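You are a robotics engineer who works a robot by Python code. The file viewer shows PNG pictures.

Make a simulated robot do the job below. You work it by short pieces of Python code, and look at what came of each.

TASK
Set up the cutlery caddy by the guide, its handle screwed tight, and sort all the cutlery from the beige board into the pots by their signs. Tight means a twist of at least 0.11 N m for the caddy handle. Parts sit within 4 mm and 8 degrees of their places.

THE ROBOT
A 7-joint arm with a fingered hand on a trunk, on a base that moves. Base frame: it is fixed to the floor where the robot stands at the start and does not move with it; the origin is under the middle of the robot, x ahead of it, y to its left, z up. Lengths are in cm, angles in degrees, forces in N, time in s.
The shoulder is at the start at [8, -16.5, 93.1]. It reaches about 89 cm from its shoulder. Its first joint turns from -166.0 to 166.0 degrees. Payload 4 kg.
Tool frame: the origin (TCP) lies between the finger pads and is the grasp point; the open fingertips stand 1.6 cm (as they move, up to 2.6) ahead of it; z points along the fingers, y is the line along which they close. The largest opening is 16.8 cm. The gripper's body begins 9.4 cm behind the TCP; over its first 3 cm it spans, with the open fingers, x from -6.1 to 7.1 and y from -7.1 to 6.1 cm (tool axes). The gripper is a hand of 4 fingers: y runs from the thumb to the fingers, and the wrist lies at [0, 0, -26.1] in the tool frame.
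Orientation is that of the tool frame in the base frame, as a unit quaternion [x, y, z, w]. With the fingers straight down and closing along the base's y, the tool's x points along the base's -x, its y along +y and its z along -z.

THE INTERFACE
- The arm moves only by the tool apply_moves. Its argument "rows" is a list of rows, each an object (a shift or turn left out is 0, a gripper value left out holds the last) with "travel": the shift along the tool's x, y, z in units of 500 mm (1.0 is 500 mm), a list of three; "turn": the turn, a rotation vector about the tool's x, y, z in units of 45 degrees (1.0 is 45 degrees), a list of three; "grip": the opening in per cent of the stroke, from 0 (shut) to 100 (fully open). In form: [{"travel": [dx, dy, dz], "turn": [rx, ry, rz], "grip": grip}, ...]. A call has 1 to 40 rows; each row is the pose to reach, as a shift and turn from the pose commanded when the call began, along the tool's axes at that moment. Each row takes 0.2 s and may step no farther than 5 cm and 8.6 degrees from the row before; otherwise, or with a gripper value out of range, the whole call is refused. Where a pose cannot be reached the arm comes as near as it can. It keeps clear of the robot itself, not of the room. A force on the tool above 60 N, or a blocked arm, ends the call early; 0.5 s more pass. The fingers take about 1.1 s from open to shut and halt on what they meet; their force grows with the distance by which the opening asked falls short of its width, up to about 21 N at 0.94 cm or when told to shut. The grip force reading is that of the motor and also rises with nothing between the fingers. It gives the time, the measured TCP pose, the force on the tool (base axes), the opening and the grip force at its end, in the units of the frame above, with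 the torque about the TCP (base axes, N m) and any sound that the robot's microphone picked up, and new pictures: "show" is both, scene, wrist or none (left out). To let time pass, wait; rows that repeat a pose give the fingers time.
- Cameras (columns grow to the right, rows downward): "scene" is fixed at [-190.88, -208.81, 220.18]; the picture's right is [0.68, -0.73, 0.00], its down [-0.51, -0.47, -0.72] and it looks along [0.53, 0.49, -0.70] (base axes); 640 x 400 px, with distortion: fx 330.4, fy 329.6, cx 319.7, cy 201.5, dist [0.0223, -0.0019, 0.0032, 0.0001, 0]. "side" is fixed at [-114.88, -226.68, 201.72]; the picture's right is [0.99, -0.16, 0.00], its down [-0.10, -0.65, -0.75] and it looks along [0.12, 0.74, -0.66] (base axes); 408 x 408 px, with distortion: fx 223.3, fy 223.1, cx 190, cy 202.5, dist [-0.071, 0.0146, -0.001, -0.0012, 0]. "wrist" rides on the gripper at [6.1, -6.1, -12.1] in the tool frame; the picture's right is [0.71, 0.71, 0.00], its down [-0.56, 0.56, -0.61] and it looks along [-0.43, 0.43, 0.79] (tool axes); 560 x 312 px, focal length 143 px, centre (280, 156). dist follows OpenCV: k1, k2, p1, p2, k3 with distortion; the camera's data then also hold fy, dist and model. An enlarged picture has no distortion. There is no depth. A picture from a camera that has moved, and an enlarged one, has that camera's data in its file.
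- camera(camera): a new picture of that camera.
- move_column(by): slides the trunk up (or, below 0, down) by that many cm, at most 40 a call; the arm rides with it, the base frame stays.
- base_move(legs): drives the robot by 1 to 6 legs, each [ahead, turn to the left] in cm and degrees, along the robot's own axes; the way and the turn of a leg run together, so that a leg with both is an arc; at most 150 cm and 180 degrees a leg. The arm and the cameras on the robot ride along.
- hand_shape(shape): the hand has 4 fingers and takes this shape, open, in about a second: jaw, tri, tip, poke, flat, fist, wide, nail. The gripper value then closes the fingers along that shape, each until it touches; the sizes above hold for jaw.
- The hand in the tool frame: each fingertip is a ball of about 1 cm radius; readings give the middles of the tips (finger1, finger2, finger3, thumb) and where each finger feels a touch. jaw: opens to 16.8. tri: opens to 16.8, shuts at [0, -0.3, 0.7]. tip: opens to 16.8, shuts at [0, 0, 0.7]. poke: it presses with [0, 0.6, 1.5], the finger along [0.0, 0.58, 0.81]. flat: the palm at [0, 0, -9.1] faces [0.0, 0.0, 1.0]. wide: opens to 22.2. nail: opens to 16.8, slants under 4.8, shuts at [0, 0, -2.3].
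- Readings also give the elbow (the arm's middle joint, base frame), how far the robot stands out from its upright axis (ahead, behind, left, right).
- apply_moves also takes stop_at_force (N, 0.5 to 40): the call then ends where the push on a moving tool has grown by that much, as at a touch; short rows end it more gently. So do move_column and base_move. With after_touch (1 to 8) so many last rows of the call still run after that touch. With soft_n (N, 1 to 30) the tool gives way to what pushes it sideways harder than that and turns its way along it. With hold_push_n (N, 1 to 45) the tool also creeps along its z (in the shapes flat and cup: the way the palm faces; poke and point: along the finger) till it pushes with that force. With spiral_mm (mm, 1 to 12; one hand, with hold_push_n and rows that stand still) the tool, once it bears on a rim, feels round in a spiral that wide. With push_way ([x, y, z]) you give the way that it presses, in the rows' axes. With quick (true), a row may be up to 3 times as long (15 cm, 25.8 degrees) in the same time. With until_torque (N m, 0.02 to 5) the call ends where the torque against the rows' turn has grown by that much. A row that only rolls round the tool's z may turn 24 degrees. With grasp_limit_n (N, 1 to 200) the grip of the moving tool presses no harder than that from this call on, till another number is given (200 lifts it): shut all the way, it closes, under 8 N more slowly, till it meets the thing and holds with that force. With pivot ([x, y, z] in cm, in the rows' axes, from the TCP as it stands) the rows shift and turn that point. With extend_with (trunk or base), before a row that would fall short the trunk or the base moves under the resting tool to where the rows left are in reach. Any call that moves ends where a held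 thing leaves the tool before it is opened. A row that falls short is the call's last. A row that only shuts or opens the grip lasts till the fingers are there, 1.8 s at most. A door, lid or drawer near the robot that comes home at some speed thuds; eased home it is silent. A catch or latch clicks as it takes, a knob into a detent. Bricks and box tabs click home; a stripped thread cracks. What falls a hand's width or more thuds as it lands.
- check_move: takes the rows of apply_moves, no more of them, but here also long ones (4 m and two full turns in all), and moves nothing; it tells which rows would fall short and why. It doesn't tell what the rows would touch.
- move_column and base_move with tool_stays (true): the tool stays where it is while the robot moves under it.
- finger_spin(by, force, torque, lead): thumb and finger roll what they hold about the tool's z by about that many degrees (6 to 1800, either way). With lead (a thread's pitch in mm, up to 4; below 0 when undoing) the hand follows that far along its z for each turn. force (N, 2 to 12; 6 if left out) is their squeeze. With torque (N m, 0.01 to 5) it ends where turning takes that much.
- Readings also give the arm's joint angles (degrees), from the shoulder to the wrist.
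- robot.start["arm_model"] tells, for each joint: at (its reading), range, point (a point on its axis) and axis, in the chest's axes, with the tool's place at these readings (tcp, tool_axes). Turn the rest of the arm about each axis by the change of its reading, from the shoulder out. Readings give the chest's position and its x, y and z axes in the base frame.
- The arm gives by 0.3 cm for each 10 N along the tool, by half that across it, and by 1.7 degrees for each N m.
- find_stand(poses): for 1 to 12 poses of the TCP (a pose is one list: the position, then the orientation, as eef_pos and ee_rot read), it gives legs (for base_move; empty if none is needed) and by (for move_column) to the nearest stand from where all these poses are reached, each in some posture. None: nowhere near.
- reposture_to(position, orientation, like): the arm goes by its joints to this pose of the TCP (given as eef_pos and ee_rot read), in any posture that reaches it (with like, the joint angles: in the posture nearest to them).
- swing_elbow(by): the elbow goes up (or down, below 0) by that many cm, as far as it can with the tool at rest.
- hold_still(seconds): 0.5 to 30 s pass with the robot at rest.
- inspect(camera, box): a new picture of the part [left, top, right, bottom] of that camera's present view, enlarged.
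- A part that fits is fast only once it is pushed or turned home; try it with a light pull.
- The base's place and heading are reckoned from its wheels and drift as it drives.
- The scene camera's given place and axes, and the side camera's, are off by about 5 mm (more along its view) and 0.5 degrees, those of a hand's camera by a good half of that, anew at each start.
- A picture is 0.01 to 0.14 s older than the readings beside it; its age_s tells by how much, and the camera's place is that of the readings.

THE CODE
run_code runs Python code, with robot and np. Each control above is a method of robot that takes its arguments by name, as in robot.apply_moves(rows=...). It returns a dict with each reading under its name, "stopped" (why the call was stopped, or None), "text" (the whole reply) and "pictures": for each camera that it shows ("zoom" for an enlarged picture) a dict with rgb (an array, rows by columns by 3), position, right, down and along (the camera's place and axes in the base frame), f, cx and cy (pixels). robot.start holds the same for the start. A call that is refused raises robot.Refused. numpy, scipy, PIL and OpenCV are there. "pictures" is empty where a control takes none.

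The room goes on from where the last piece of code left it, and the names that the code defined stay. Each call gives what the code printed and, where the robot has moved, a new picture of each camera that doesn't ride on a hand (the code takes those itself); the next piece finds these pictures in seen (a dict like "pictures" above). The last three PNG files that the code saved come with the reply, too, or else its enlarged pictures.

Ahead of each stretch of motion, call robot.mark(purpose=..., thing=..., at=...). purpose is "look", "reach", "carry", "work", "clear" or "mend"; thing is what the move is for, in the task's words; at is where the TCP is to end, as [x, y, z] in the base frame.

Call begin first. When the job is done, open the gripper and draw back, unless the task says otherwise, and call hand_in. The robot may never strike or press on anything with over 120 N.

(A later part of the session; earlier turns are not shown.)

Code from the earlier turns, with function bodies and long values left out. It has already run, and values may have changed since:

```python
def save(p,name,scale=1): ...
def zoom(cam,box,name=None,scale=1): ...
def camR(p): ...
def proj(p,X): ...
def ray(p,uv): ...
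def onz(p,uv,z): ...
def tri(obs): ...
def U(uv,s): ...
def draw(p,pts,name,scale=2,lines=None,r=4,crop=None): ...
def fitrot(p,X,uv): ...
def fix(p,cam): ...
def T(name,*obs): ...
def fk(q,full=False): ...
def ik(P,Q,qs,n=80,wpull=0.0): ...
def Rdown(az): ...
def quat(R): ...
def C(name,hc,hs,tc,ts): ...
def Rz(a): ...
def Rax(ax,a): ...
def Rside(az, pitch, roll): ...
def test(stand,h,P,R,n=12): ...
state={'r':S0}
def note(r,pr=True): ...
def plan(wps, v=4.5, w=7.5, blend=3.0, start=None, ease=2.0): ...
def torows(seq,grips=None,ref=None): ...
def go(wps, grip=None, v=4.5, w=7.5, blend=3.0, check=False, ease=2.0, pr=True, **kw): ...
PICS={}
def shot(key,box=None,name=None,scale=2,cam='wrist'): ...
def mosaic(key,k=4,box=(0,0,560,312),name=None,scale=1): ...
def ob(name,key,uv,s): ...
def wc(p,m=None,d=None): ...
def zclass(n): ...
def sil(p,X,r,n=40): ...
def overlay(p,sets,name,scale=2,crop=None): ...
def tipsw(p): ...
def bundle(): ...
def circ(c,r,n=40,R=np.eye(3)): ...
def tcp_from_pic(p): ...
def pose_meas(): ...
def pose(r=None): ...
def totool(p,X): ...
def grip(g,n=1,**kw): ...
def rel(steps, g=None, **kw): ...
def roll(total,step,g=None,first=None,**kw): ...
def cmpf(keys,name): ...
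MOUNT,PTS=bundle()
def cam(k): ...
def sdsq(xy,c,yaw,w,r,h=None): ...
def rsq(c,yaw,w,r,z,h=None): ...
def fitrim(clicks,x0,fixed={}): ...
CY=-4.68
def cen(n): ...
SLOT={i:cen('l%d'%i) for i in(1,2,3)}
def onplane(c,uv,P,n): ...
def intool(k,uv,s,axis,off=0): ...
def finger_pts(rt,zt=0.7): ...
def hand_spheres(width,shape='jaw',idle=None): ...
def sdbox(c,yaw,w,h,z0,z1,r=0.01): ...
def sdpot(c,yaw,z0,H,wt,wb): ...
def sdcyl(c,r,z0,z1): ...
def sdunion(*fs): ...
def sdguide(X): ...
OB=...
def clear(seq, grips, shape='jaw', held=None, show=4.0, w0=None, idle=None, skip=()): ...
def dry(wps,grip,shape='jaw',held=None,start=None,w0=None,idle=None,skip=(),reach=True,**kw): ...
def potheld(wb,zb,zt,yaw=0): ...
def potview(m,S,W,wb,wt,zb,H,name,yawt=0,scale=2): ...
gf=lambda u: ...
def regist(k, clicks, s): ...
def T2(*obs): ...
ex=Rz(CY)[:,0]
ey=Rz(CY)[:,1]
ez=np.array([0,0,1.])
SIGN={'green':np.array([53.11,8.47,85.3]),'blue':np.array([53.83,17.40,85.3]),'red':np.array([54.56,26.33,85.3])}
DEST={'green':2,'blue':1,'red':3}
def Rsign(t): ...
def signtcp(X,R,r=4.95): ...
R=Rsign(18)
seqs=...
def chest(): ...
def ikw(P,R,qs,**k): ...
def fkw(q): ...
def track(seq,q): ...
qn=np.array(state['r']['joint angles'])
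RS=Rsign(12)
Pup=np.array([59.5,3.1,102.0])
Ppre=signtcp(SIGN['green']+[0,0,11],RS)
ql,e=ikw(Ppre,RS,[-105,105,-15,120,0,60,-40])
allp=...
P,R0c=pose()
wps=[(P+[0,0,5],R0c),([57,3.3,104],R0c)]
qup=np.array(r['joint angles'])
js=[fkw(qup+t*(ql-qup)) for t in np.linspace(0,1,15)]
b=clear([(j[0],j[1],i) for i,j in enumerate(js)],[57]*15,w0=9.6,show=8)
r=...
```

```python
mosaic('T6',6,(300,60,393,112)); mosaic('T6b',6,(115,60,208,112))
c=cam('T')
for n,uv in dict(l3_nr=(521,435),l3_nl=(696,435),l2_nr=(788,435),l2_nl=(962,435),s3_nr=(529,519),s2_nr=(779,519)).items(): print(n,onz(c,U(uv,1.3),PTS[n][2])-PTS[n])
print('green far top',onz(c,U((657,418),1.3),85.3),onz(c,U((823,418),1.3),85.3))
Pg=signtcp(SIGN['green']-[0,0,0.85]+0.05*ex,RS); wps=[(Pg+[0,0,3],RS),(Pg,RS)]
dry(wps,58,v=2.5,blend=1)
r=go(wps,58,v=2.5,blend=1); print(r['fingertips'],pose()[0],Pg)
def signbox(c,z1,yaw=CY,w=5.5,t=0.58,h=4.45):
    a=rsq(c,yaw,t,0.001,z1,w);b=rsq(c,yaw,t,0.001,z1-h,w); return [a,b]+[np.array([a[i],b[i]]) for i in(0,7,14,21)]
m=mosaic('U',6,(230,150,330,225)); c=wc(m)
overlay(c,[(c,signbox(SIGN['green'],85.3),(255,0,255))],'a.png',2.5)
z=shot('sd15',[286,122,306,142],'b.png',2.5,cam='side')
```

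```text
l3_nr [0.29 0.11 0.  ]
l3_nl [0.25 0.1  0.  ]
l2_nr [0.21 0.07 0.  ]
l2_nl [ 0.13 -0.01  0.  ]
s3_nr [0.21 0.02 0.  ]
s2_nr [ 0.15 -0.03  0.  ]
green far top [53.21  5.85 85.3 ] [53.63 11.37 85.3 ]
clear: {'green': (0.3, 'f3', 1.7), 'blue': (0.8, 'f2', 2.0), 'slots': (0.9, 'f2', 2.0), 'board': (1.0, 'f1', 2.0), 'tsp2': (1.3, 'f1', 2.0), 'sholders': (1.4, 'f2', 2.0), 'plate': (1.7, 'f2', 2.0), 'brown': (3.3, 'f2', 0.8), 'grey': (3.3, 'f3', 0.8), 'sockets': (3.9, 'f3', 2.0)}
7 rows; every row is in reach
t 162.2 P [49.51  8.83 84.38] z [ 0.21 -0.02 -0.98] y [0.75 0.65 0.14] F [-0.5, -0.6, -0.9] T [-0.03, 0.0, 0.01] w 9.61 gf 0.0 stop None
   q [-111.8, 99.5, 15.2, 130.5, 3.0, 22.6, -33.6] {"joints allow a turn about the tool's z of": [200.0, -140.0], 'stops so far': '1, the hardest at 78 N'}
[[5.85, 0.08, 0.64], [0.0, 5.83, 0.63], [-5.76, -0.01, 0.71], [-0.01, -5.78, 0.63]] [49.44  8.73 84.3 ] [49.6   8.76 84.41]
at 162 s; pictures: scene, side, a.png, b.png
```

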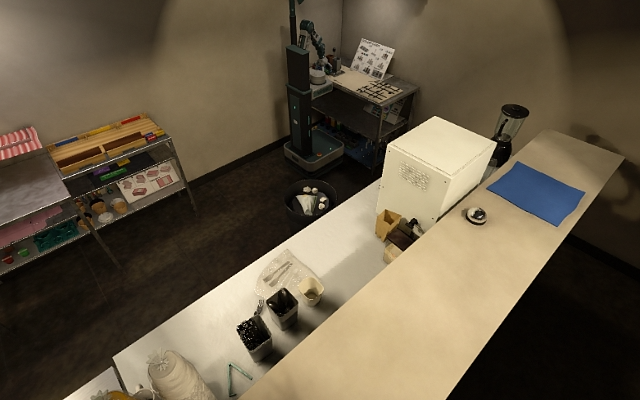

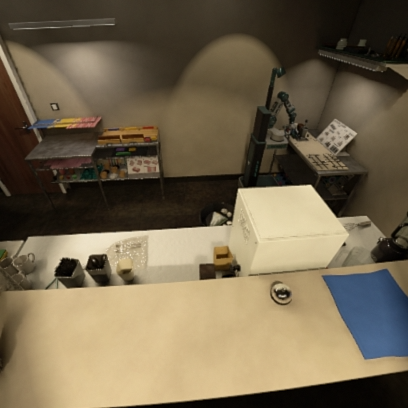

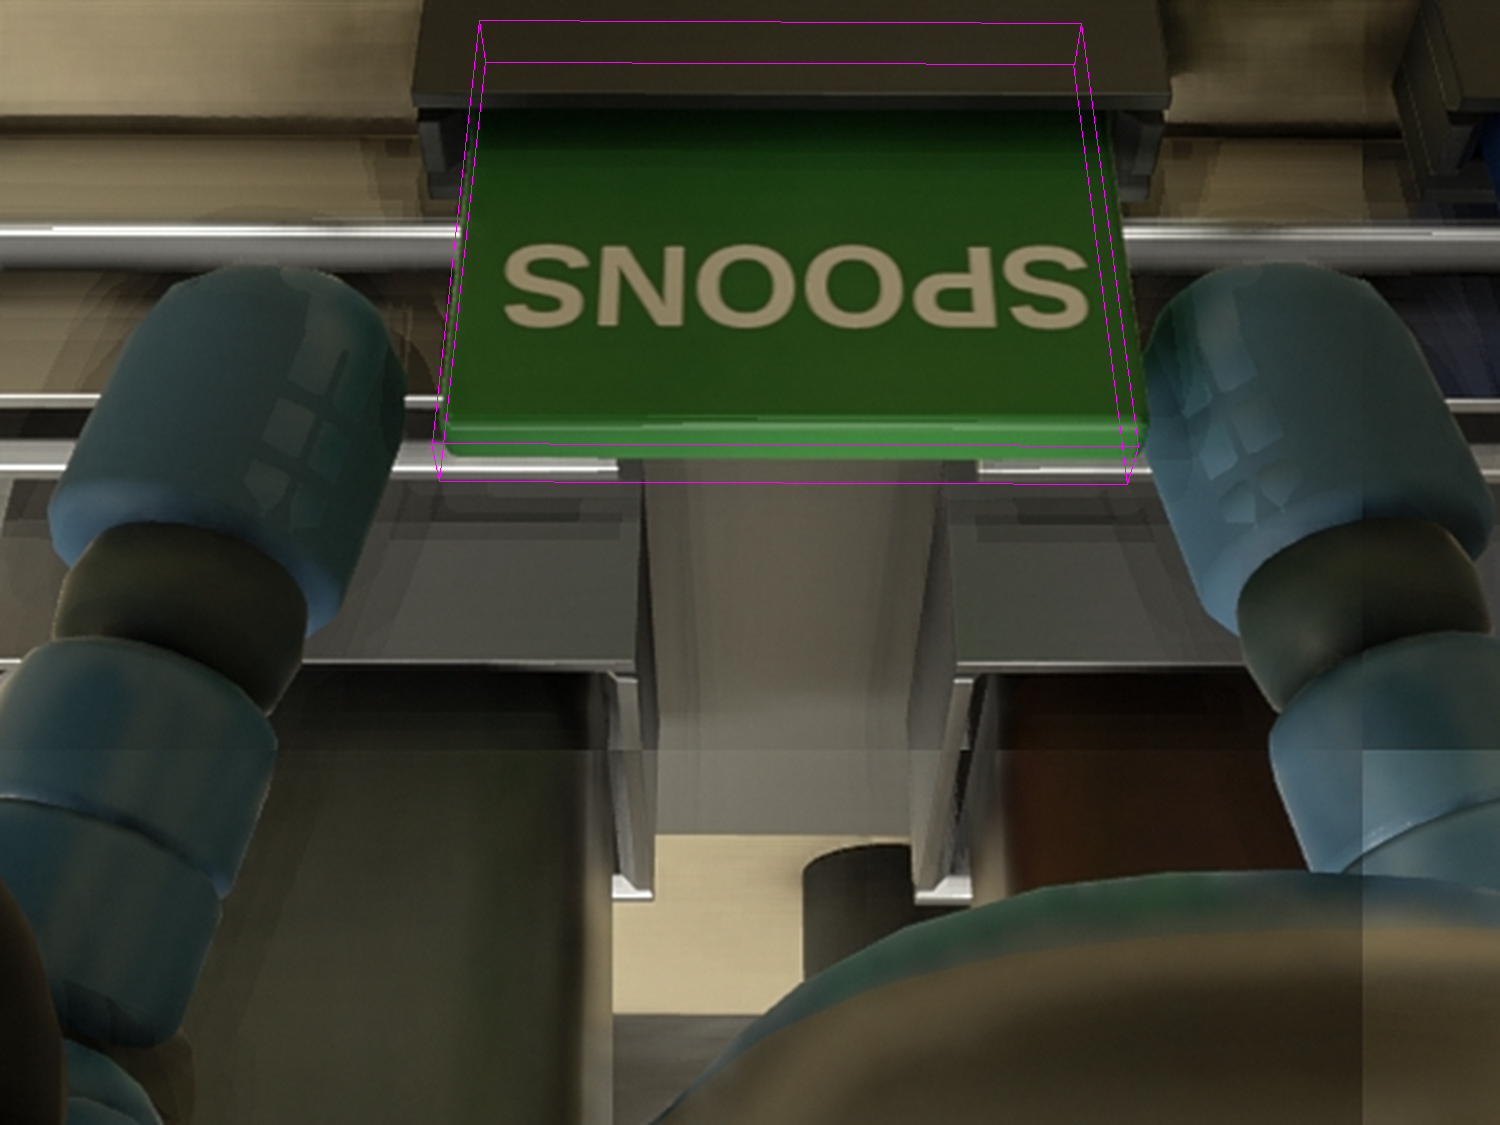

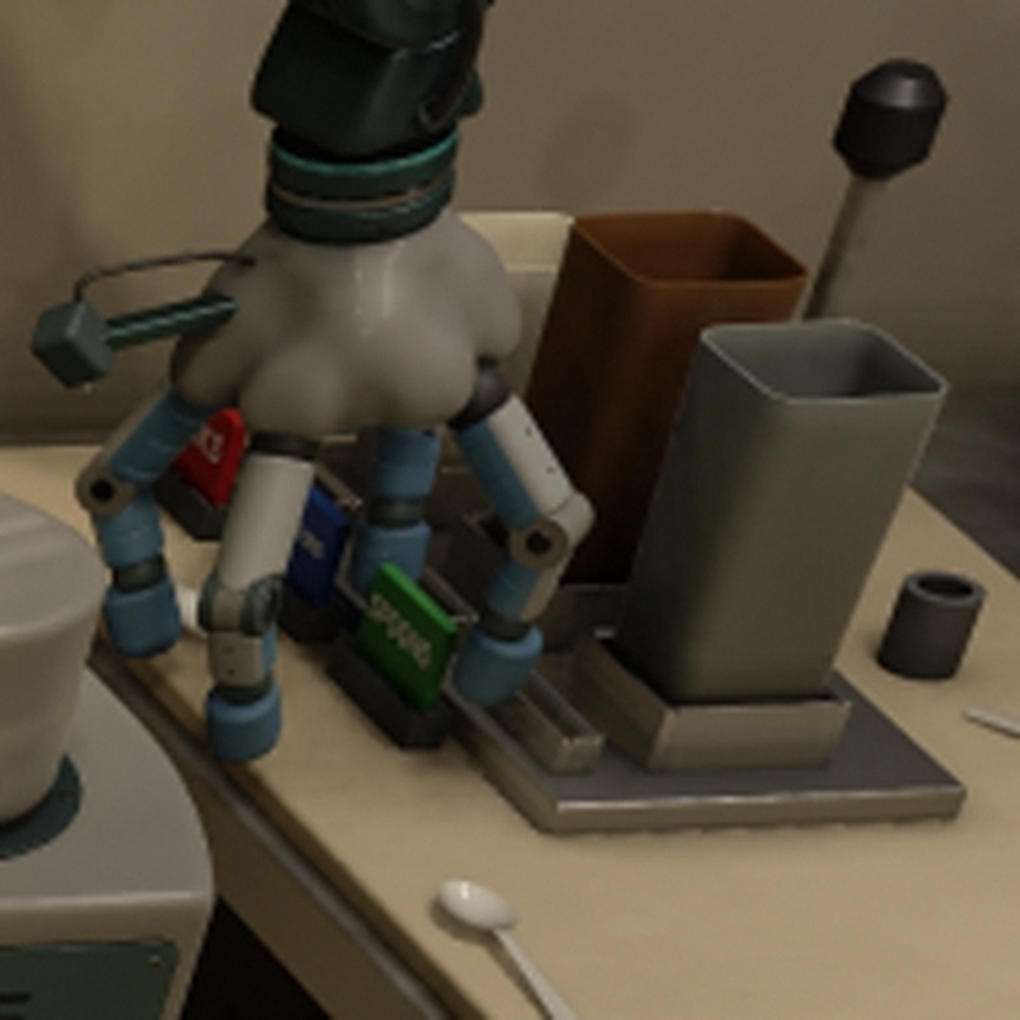

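```python
d=0.1*ex+0.15*ey
P,R=pose(); rows=[{'travel':(R.T@d/50).tolist(),'grip':g} for g in (58,54,50,46,44,44,44)]
r=note(robot.apply_moves(rows=rows,grasp_limit_n=5)); print(r['fingertips'],pose()[0])
m=mosaic('V',6,(230,150,330,225)); c=wc(m)
overlay(c,[(c,signbox(SIGN['green'],85.05,h=4.2),(255,0,255))],'a.png',2)
```

```text
t 164.7 P [49.7   9.05 84.42] z [ 0.21 -0.02 -0.98] y [0.75 0.65 0.15] F [0.5, 0.5, -0.3] T [0.02, -0.02, -0.02] w 7.91 gf 4.7 stop None
   q [-111.7, 99.1, 15.3, 130.2, 3.1, 22.8, -33.2] {'mean force': [0.22, 0.11, 0.2], 'touch': [None, [-0.36, 4.41, 0.6], [-4.4, 0.44, 0.54], None], "joints allow a turn about the tool's z of": [200.0, -140.0], 'stops so far': '1, the hardest at 78 N'}
[[4.32, 0.0, 0.65], [0.01, 5.02, 0.69], [-4.95, 0.02, 0.54], [0.04, -4.63, 0.62]] [49.7   8.95 84.47]
at 165 s; pictures: scene, side, a.png
```

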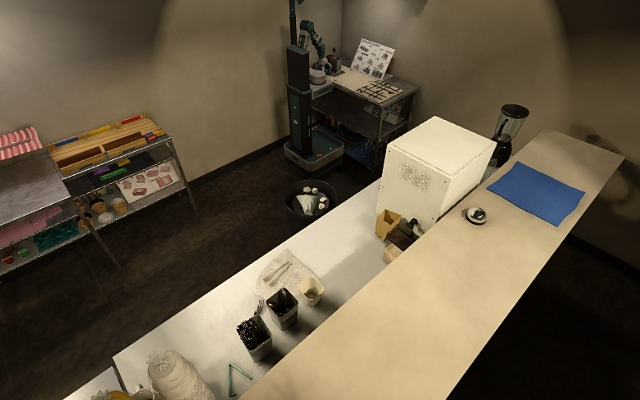

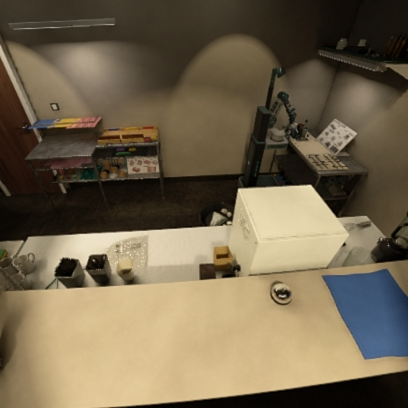

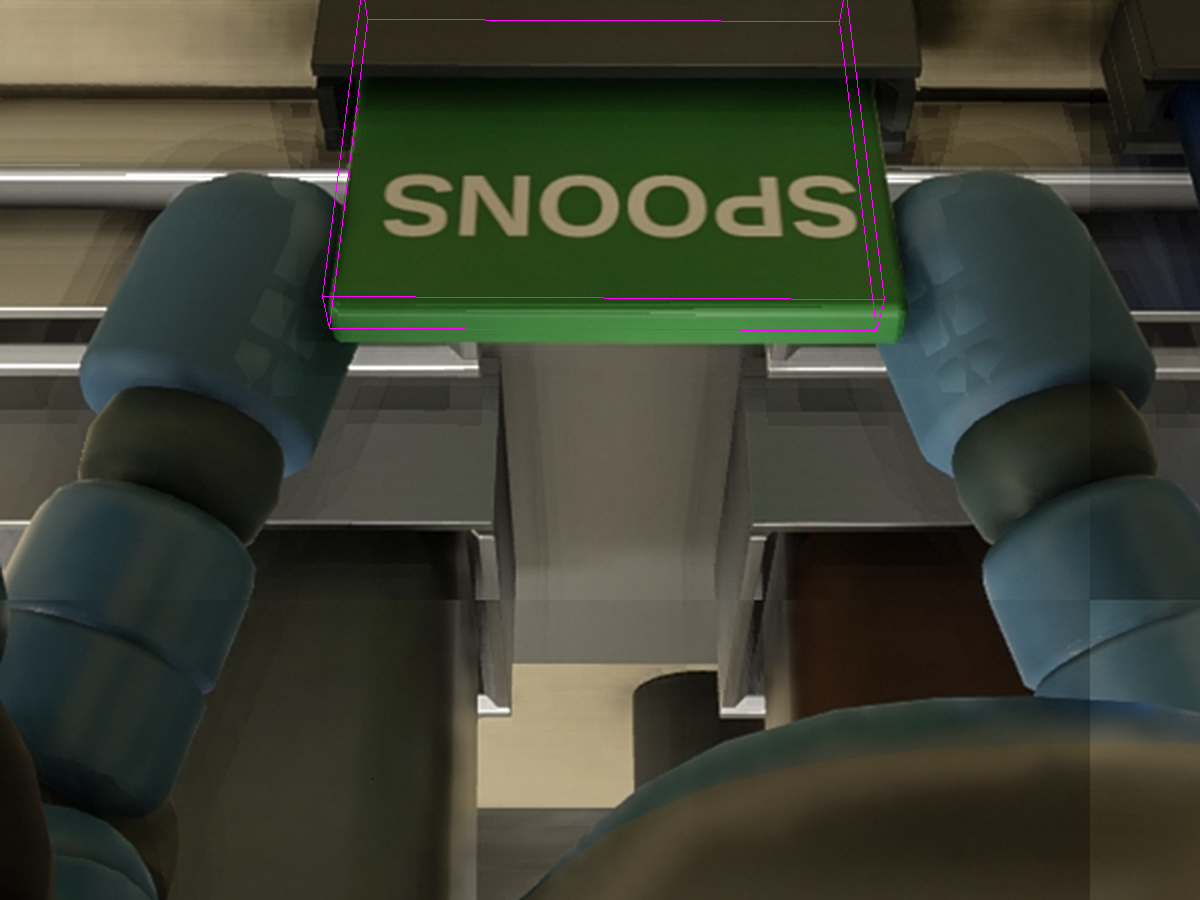

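```python
def signheld(r=4.95,h=4.2,below=3.5):
    # spheres of the held sign in the tool frame (hand tilted as RS)
    pin=np.array([-r/2,r/2,0.7]); return np.array([[*(pin+RS.T@(ey*a-ez*b)),0.3] for a in np.linspace(-2.45,2.45,6) for b in np.linspace(below-h+0.3,below-0.3,5)])
Pg=pose()[0].copy(); dl=np.r_[SLOT[2][:2]-SIGN['green'][:2],0]
wps=[(Pg+[0,0,3.9],RS),(Pg+dl+[0,0,4.1],RS),(Pg+dl+[0,0,3.1],RS)]
dry(wps,47,held=signheld(),skip=('green',),v=2,blend=0.8)
robot.mark(purpose='carry',thing='green SPOONS sign',at=list(Pg+dl+[0,0,1.15]))
r=go(wps,v=2,blend=0.8); print(r['fingertips'],pose()[0],wps[-1][0])
m=mosaic('W',6,(230,125,330,215)); save(m,'a.png',2.4)
z=shot('sd16',[288,124,304,140],'b.png',2.5,cam='side')
```

```text
clear: {'sholders': (-0.7, 'held', 0.1), 'board': (0.7, 'held', 0.1), 'slots': (0.7, 'held', 3.0), 'plate': (1.1, 'held', 0.1), 'blue': (1.2, 'f2', 0.1), 'tsp2': (1.5, 'f1', 0.1), 'brown': (1.7, 'f3', 3.0), 'grey': (1.7, 'f3', 1.8), 'sockets': (2.2, 'held', 3.0), 'cream': (2.7, 'f2', 3.0)}
8 rows; every row is in reach
t 166.8 P [53.08 13.84 87.44] z [ 0.2  -0.02 -0.98] y [0.75 0.65 0.14] F [-0.1, 0.6, -0.1] T [0.01, 0.01, 0.0] w 7.91 gf 4.7 stop None
   q [-109.7, 89.2, 16.2, 119.6, 5.3, 32.9, -27.2] {'touch': [None, [-0.32, 4.36, 0.57], [-4.42, 0.39, 0.6], None], "joints allow a turn about the tool's z of": [190.0, -140.0], 'stops so far': '1, the hardest at 78 N'}
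[[4.32, 0.0, 0.65], [0.01, 5.02, 0.69], [-4.95, 0.02, 0.54], [0.04, -4.63, 0.62]] [53.09 13.82 87.48] [53.02 13.91 87.57]
at 167 s; pictures: scene, side, a.png, b.png
```

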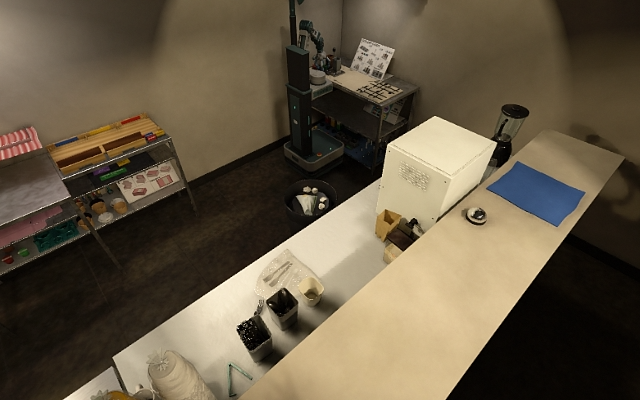

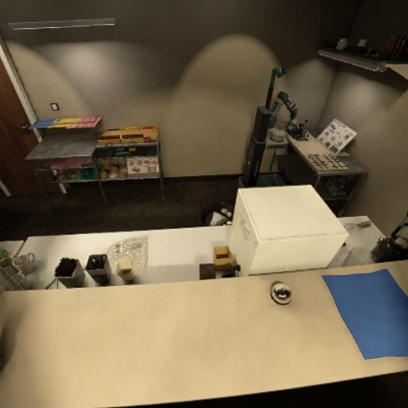

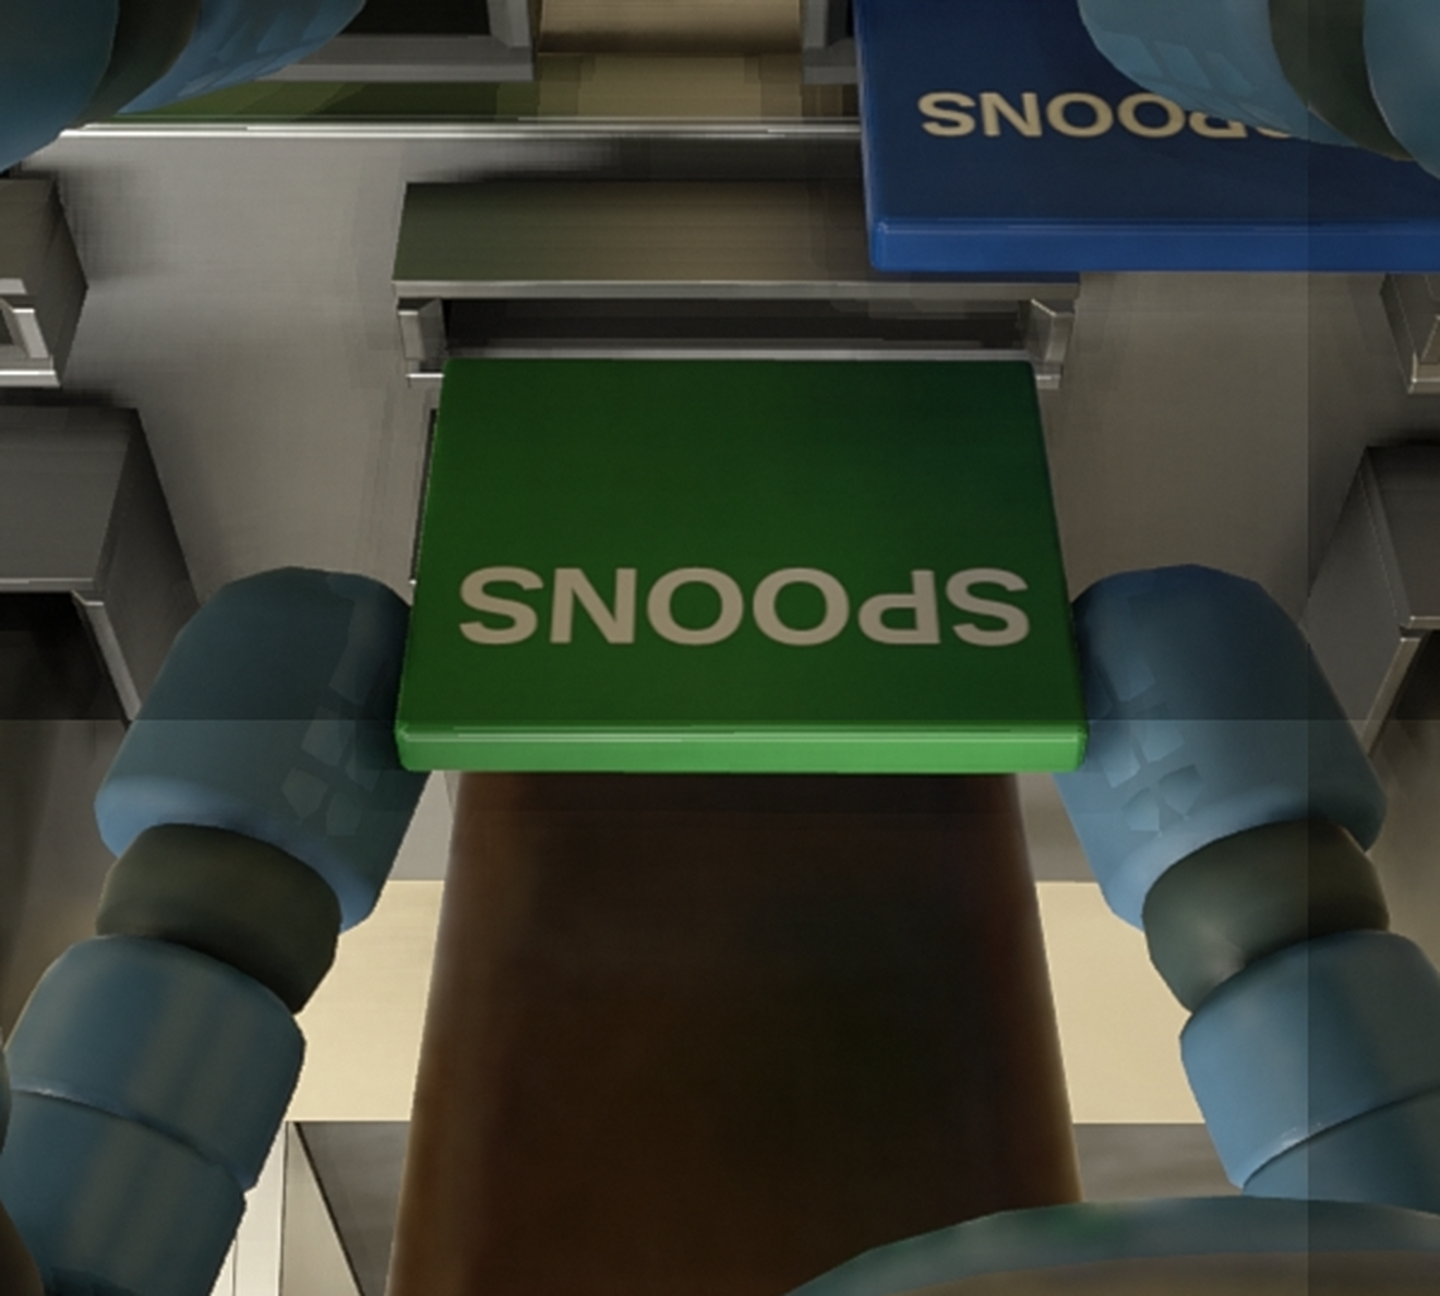

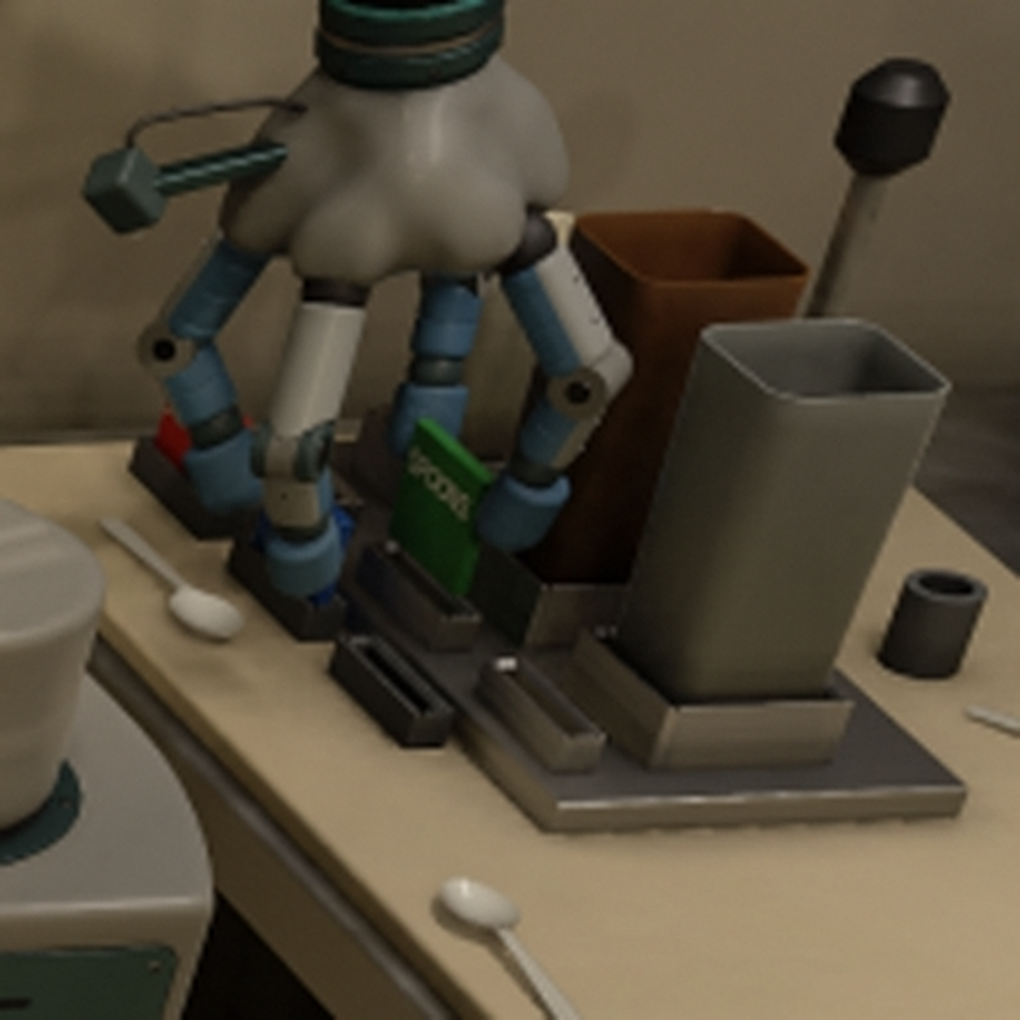

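```python
def slotcorner(i,n):
    sx={'n':-1,'f':1}[n[0]];sy={'r':-1,'l':1}[n[1]]; return SLOT[i]+ex*0.725*sx+ey*3.25*sy
def signoff(k,i,corners,bot,top,s,zb):
    c=wc(PICS[k]); e=np.mean([onz(c,U(uv,s),83.41)-slotcorner(i,n) for n,uv in corners.items()],axis=0)
    B=np.array([onz(c,U(uv,s),zb) for uv in bot])-e; Tp=np.array([onz(c,U(uv,s),zb+4.2) for uv in top])-e
    loc=lambda X:np.c_[(X-SLOT[i])@ex,(X-SLOT[i])@ey]
    print('pic bias',e,'bottom front (want -0.29)',loc(B).ravel(),'top back (want +0.29)',loc(Tp).ravel())
    return loc(B).mean(0)-[-0.29,0]
o=signoff('W',2,dict(nr=(393,282),nl=(1079,285),fr=(409,386),fl=(1059,389)),[(444,360),(1033,363)],[(403,770),(1081,774)],2.4,83.86); print(o)
c=cam('sd16'); overlay(c,[(c,signbox(SLOT[2],88.06,h=4.2),(255,0,255)),(c,[rsq(SLOT[2],CY,1.45,0.01,83.41,6.5)],(255,255,0))],'a.png',7,(950,1050,1550,1900))
```

```text
pic bias [0.17 0.06 0.  ] bottom front (want -0.29) [-0.13 -2.79 -0.13  2.85] top back (want +0.29) [ 0.44 -2.81  0.45  2.92]
[0.16 0.03]
at 167 s; pictures: a.png
```

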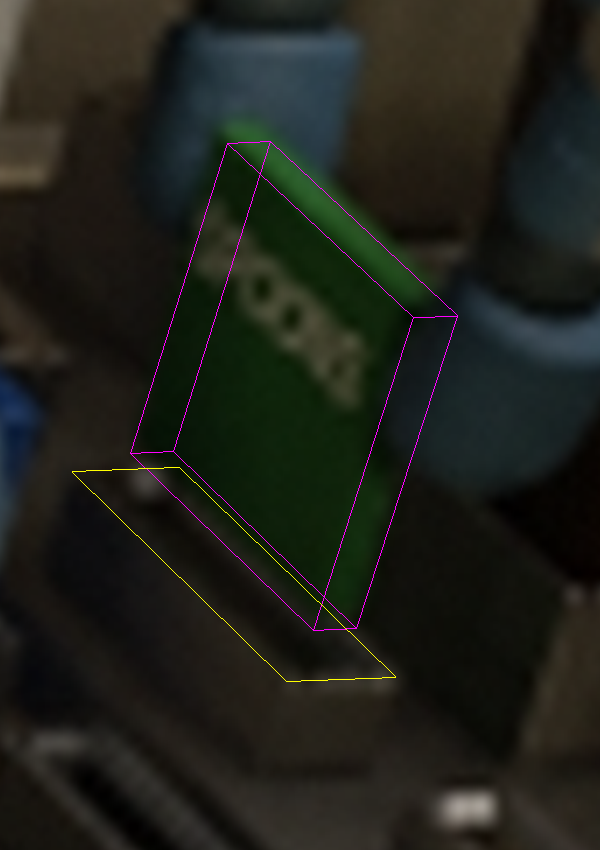

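```python
d=-0.06*ex-0.02*ey
r=rel([d-ez*z for z in (0.25,0.55,0.85,1.15,1.4,1.6,1.8,1.95,2.1,2.25)],stop_at_force=3)
print(pose()[0],'expected z',Pg[2]+1.15)
m=mosaic('X',6,(230,125,330,215)); save(m,'a.png',1.6)
z=shot('sd17',[288,124,304,140],'b.png',2,cam='side')
```

```text
t 168.3 P [52.94 13.92 86.74] z [ 0.21 -0.02 -0.98] y [0.75 0.65 0.15] F [0.1, -0.3, -0.6] T [-0.03, -0.01, 0.0] w 7.92 gf 5.0 stop stopped in row 5: the force on the tool changed by as much as was asked; the commanded pose now lies on the row's line, as far along as the tool got
   q [-109.5, 89.0, 17.2, 120.4, 5.2, 31.2, -26.9] {'touch': [None, [-0.46, 4.26, 0.62], [-4.34, 0.38, 0.63], None], "joints allow a turn about the tool's z of": [190.0, -140.0], 'stops so far': '1, the hardest at 78 N', 'stopped in row 5': "the force on the tool changed by as much as was asked; the commanded pose now lies on the row's line, as far along as the tool got"}
[52.93 13.96 86.7 ] expected z 85.61916432870265
at 169 s; pictures: scene, side, a.png, b.png
```

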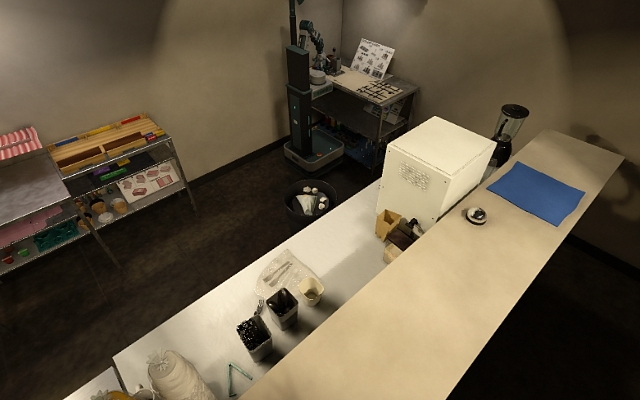

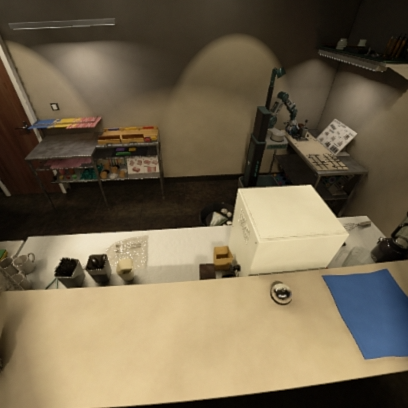

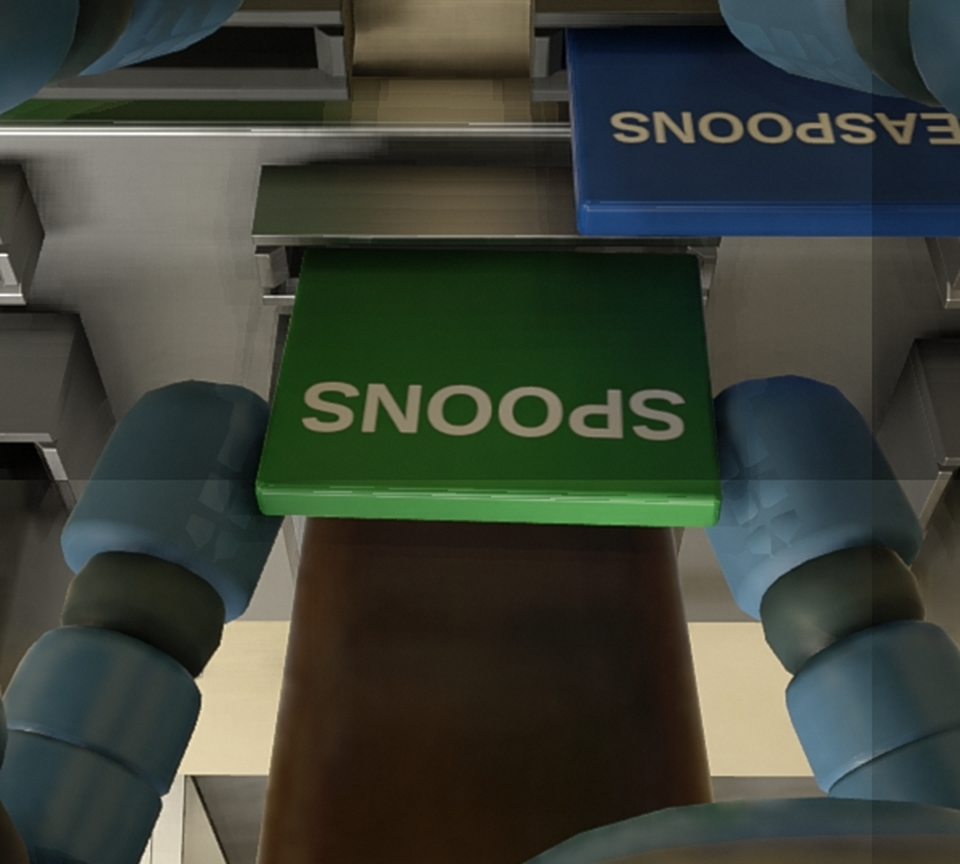

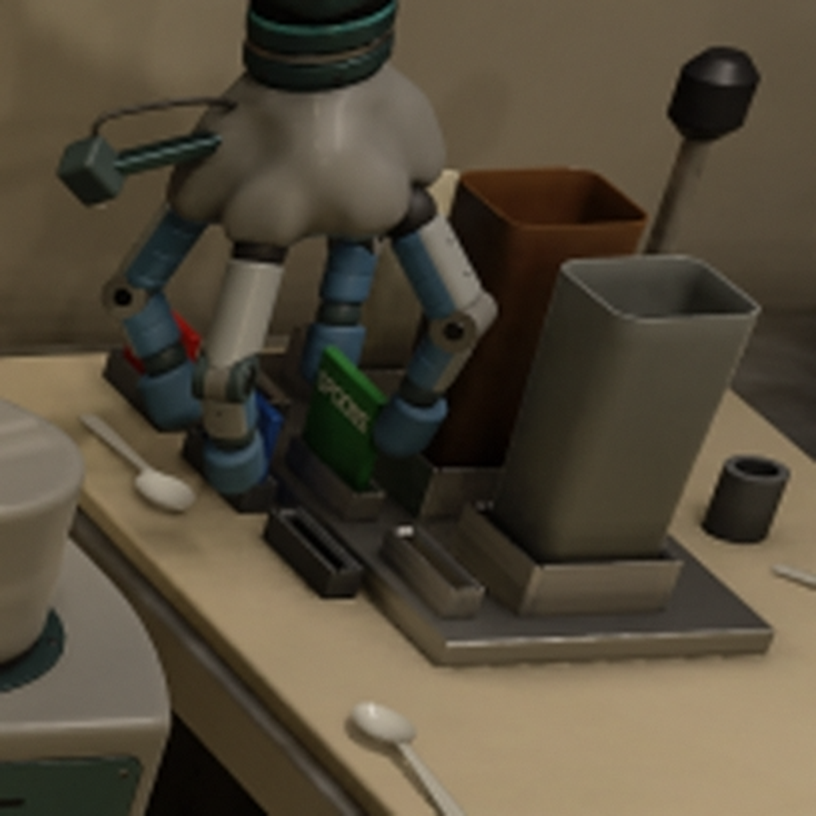

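```python
robot.mark(purpose='mend',thing='green SPOONS sign',at=[52.95,13.75,85.65])
d=-0.22*ey+0.03*ex
r=rel([d+0.03*ez,d-0.1*ez]+[d-ez*z for z in (0.3,0.5,0.7,0.85,1.0,1.15,1.3)],stop_at_force=3)
print(pose()[0],'expected z',Pg[2]+1.15)
m=mosaic('X',6,(230,125,330,215)); save(m,'a.png',1.6)
```

```text
t 170.7 P [53.07 13.78 85.52] z [ 0.21 -0.02 -0.98] y [0.75 0.65 0.15] F [2.1, 0.0, 0.4] T [-0.03, -0.08, -0.01] w 7.92 gf 4.5 stop None
   q [-109.2, 89.0, 18.7, 121.1, 5.1, 28.7, -27.0] {'touch': [None, [-0.42, 4.43, 0.72], [-4.37, 0.41, 0.56], None], "joints allow a turn about the tool's z of": [190.0, -140.0], 'stops so far': '1, the hardest at 78 N'}
[53.06 13.67 85.51] expected z 85.61916432870265
at 171 s; pictures: scene, side, a.png
```

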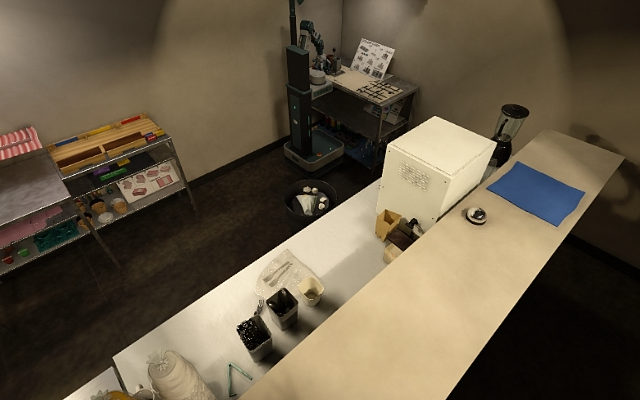

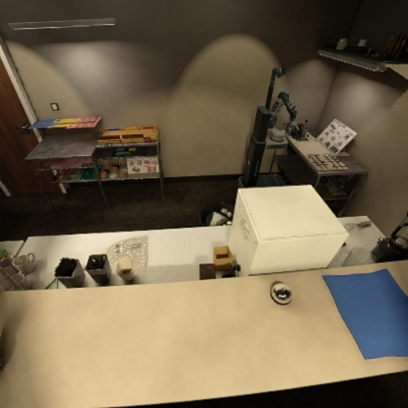

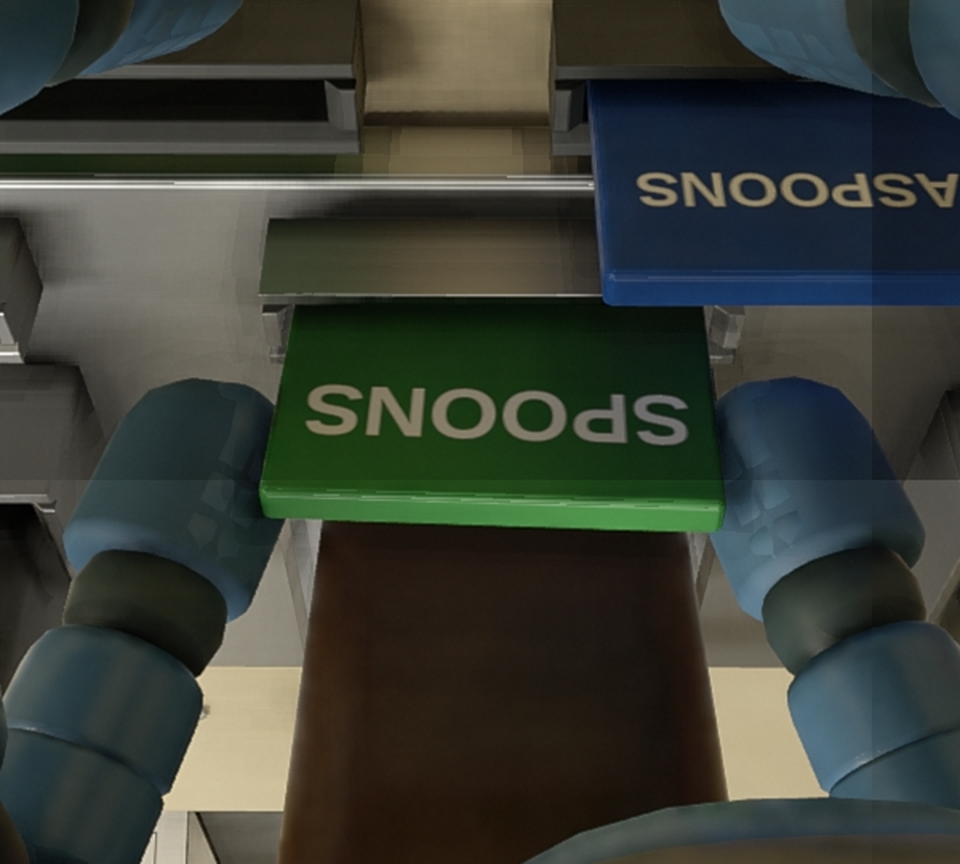

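```python
OB['green']=sdbox(SLOT[2],CY,0.6,5.6,82,86.3)
for k in('blue','red'): OB[k]=sdbox(SIGN[k],CY,0.6,5.6,80,85.15)
SOFF=np.array([-3.42,0.40,0])
robot.mark(purpose='clear',thing='green SPOONS sign',at=[53,13.7,89])
r=grip(58)
P,_=pose(); Pg=np.r_[SIGN['blue'][:2],84.45]+SOFF
wps=[(P+[0,0,3.6],RS),(Pg+[0,0,4.3],RS),(Pg,RS)]
seq=plan(wps,v=2,blend=1.0); b=clear(seq,[58]*len(seq),show=1.5)
if min(v[0] for v in b.values())>=0.15:
    robot.mark(purpose='reach',thing='blue TEASPOONS sign',at=list(Pg))
    r=go(wps,58,v=2,blend=1.0); print(pose()[0],Pg)
    m=mosaic('Y',6,(210,135,340,225)); save(m,'a.png',1.8)
```

```text
t 171.7 P [53.08 13.81 85.39] z [ 0.21 -0.02 -0.98] y [0.75 0.65 0.15] F [0.1, 0.2, -0.5] T [-0.02, 0.0, -0.01] w 9.68 gf 0.0 stop None
   q [-109.2, 89.0, 18.8, 121.2, 5.0, 28.8, -27.0] {'mean force': [0.39, 0.26, 0.84], "joints allow a turn about the tool's z of": [190.0, -140.0], 'stops so far': '1, the hardest at 78 N'}
clear: {'green': (0.2, 'f3', 0.2), 'blue': (0.2, 'f3', 3.0), 'red': (0.7, 'f2', 3.0), 'slots': (0.9, 'f2', 3.0), 'board': (1.0, 'f1', 3.0), 'tsp2': (1.0, 'th', 3.0), 'grey': (1.4, 'f3', 0.6), 'sholders': (1.4, 'f3', 3.0)}
t 173.7 P [50.47 17.87 84.55] z [ 0.2  -0.01 -0.98] y [0.75 0.65 0.14] F [0.6, -1.1, -0.5] T [-0.02, 0.01, 0.0] w 9.68 gf 0.1 stop None
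   q [-111.3, 83.1, 19.7, 122.3, 6.1, 27.5, -19.4] {"joints allow a turn about the tool's z of": [190.0, -150.0], 'stops so far': '1, the hardest at 78 N'}
[50.44 17.85 84.51] [50.41 17.8  84.45]
at 174 s; pictures: scene, side, a.png
```

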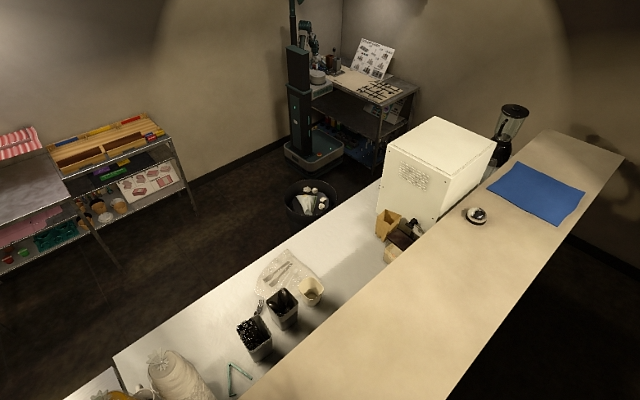

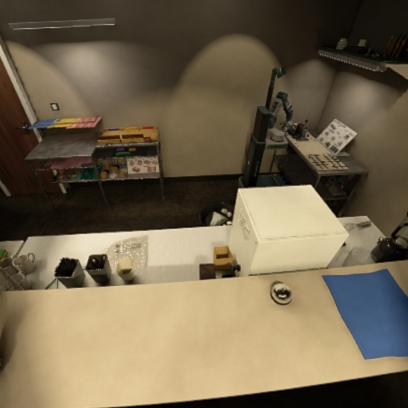

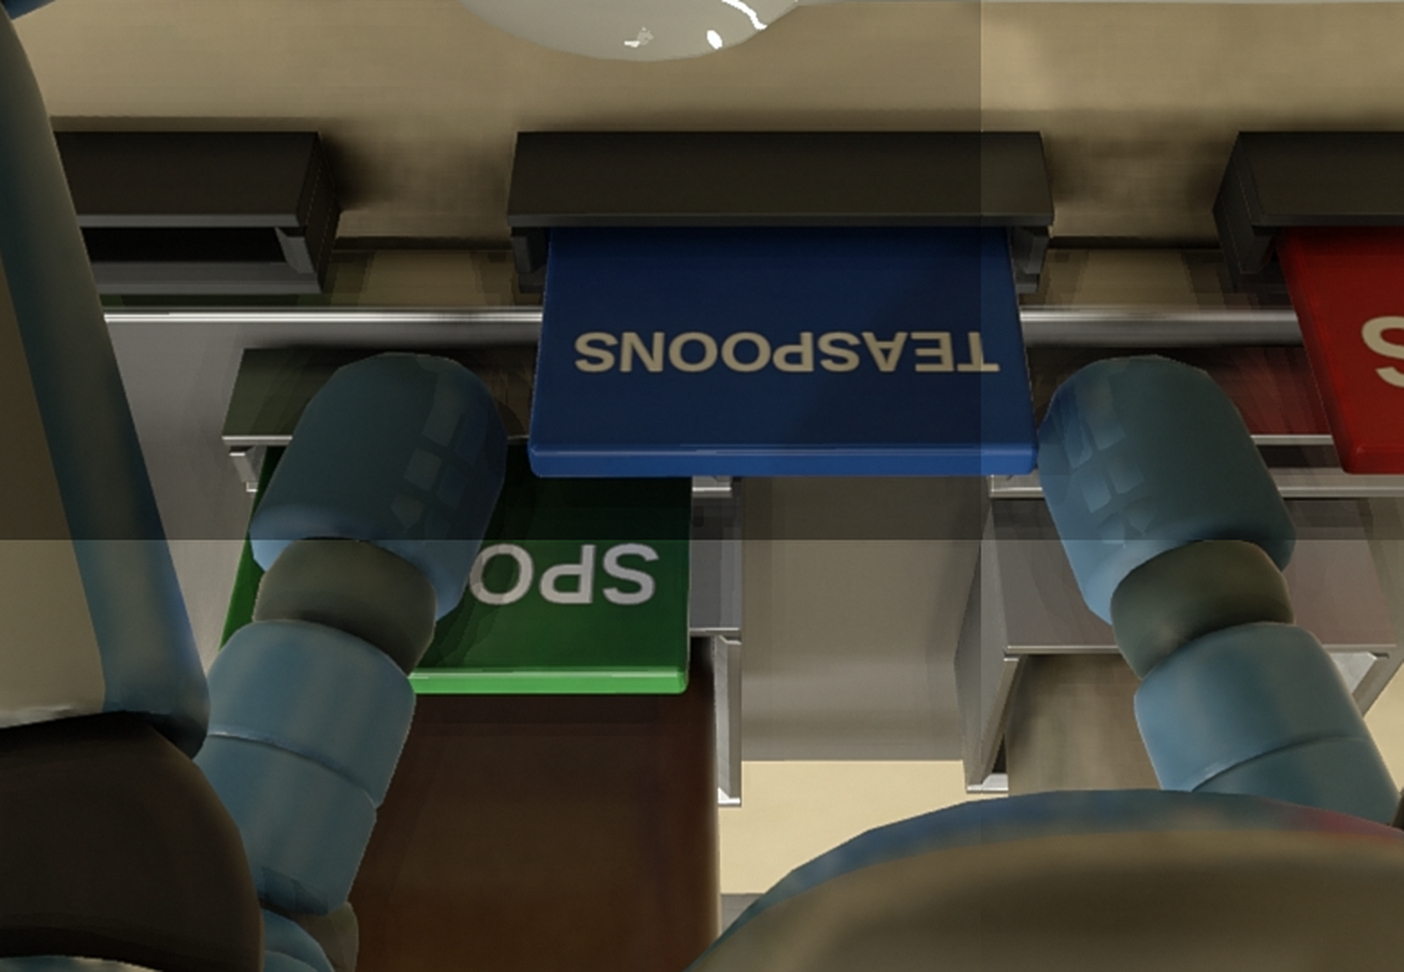

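```python
def pinch_sign(d):
    P,R=pose(); rows=[{'travel':(R.T@d/50).tolist(),'grip':g} for g in (54,50,46,44,44,44)]
    r=note(robot.apply_moves(rows=rows,grasp_limit_n=5)); t=r.get('touch'); return t is not None and t[1] is not None and t[2] is not None
mosaic('Y2',6,(240,100,360,150))
ok=pinch_sign(0.08*ey)
if ok:
    Pg=pose()[0].copy(); dl=np.r_[SLOT[1][:2]-SIGN['blue'][:2],0]-0.05*ey
    wps=[(Pg+[0,0,3.9],RS),(Pg+dl+[0,0,4.1],RS),(Pg+dl+[0,0,3.05],RS)]
    seq=plan(wps,v=2,blend=0.8); b=clear(seq,[47]*len(seq),held=signheld(),skip=('blue','sholders'),show=1.5)
    if min(v[0] for v in b.values())>0.4:
        robot.mark(purpose='carry',thing='blue TEASPOONS sign',at=list(Pg+dl+[0,0,1.15]))
        r=go(wps,v=2,blend=0.8); print(pose()[0],wps[-1][0])
        m=mosaic('W',6,(230,125,330,215)); save(m,'a.png',2.4)
```

```text
t 176.0 P [50.45 17.88 84.65] z [ 0.2  -0.01 -0.98] y [0.75 0.65 0.15] F [1.4, -0.2, 0.9] T [0.0, -0.01, -0.02] w 7.48 gf 0.0 stop None
   q [-111.4, 83.1, 19.6, 122.3, 6.2, 27.5, -19.4] {'mean force': [0.72, 0.13, 0.49], 'touch': [None, [-0.42, 4.43, 0.71], [-4.26, 0.44, 0.65], None], "joints allow a turn about the tool's z of": [190.0, -150.0], 'stops so far': '1, the hardest at 78 N'}
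clear: {'slots': (0.8, 'held', 3.0), 'board': (0.9, 'held', 0.2), 'plate': (1.1, 'held', 0.2), 'tsp2': (1.1, 'th', 0.2), 'green': (1.2, 'f3', 0.2), 'red': (1.2, 'held', 1.6)}
t 178.2 P [53.82 23.84 87.7 ] z [ 0.2  -0.02 -0.98] y [0.75 0.65 0.14] F [0.1, 0.2, -0.2] T [-0.01, 0.0, -0.01] w 7.31 gf 0.1 stop None
   q [-108.6, 73.2, 23.5, 108.0, 9.1, 38.6, -15.2] {"joints allow a turn about the tool's z of": [180.0, -160.0], 'stops so far': '1, the hardest at 78 N'}
[53.79 23.67 87.62] [53.85 23.77 87.63]
at 178 s; pictures: scene, side, a.png
```

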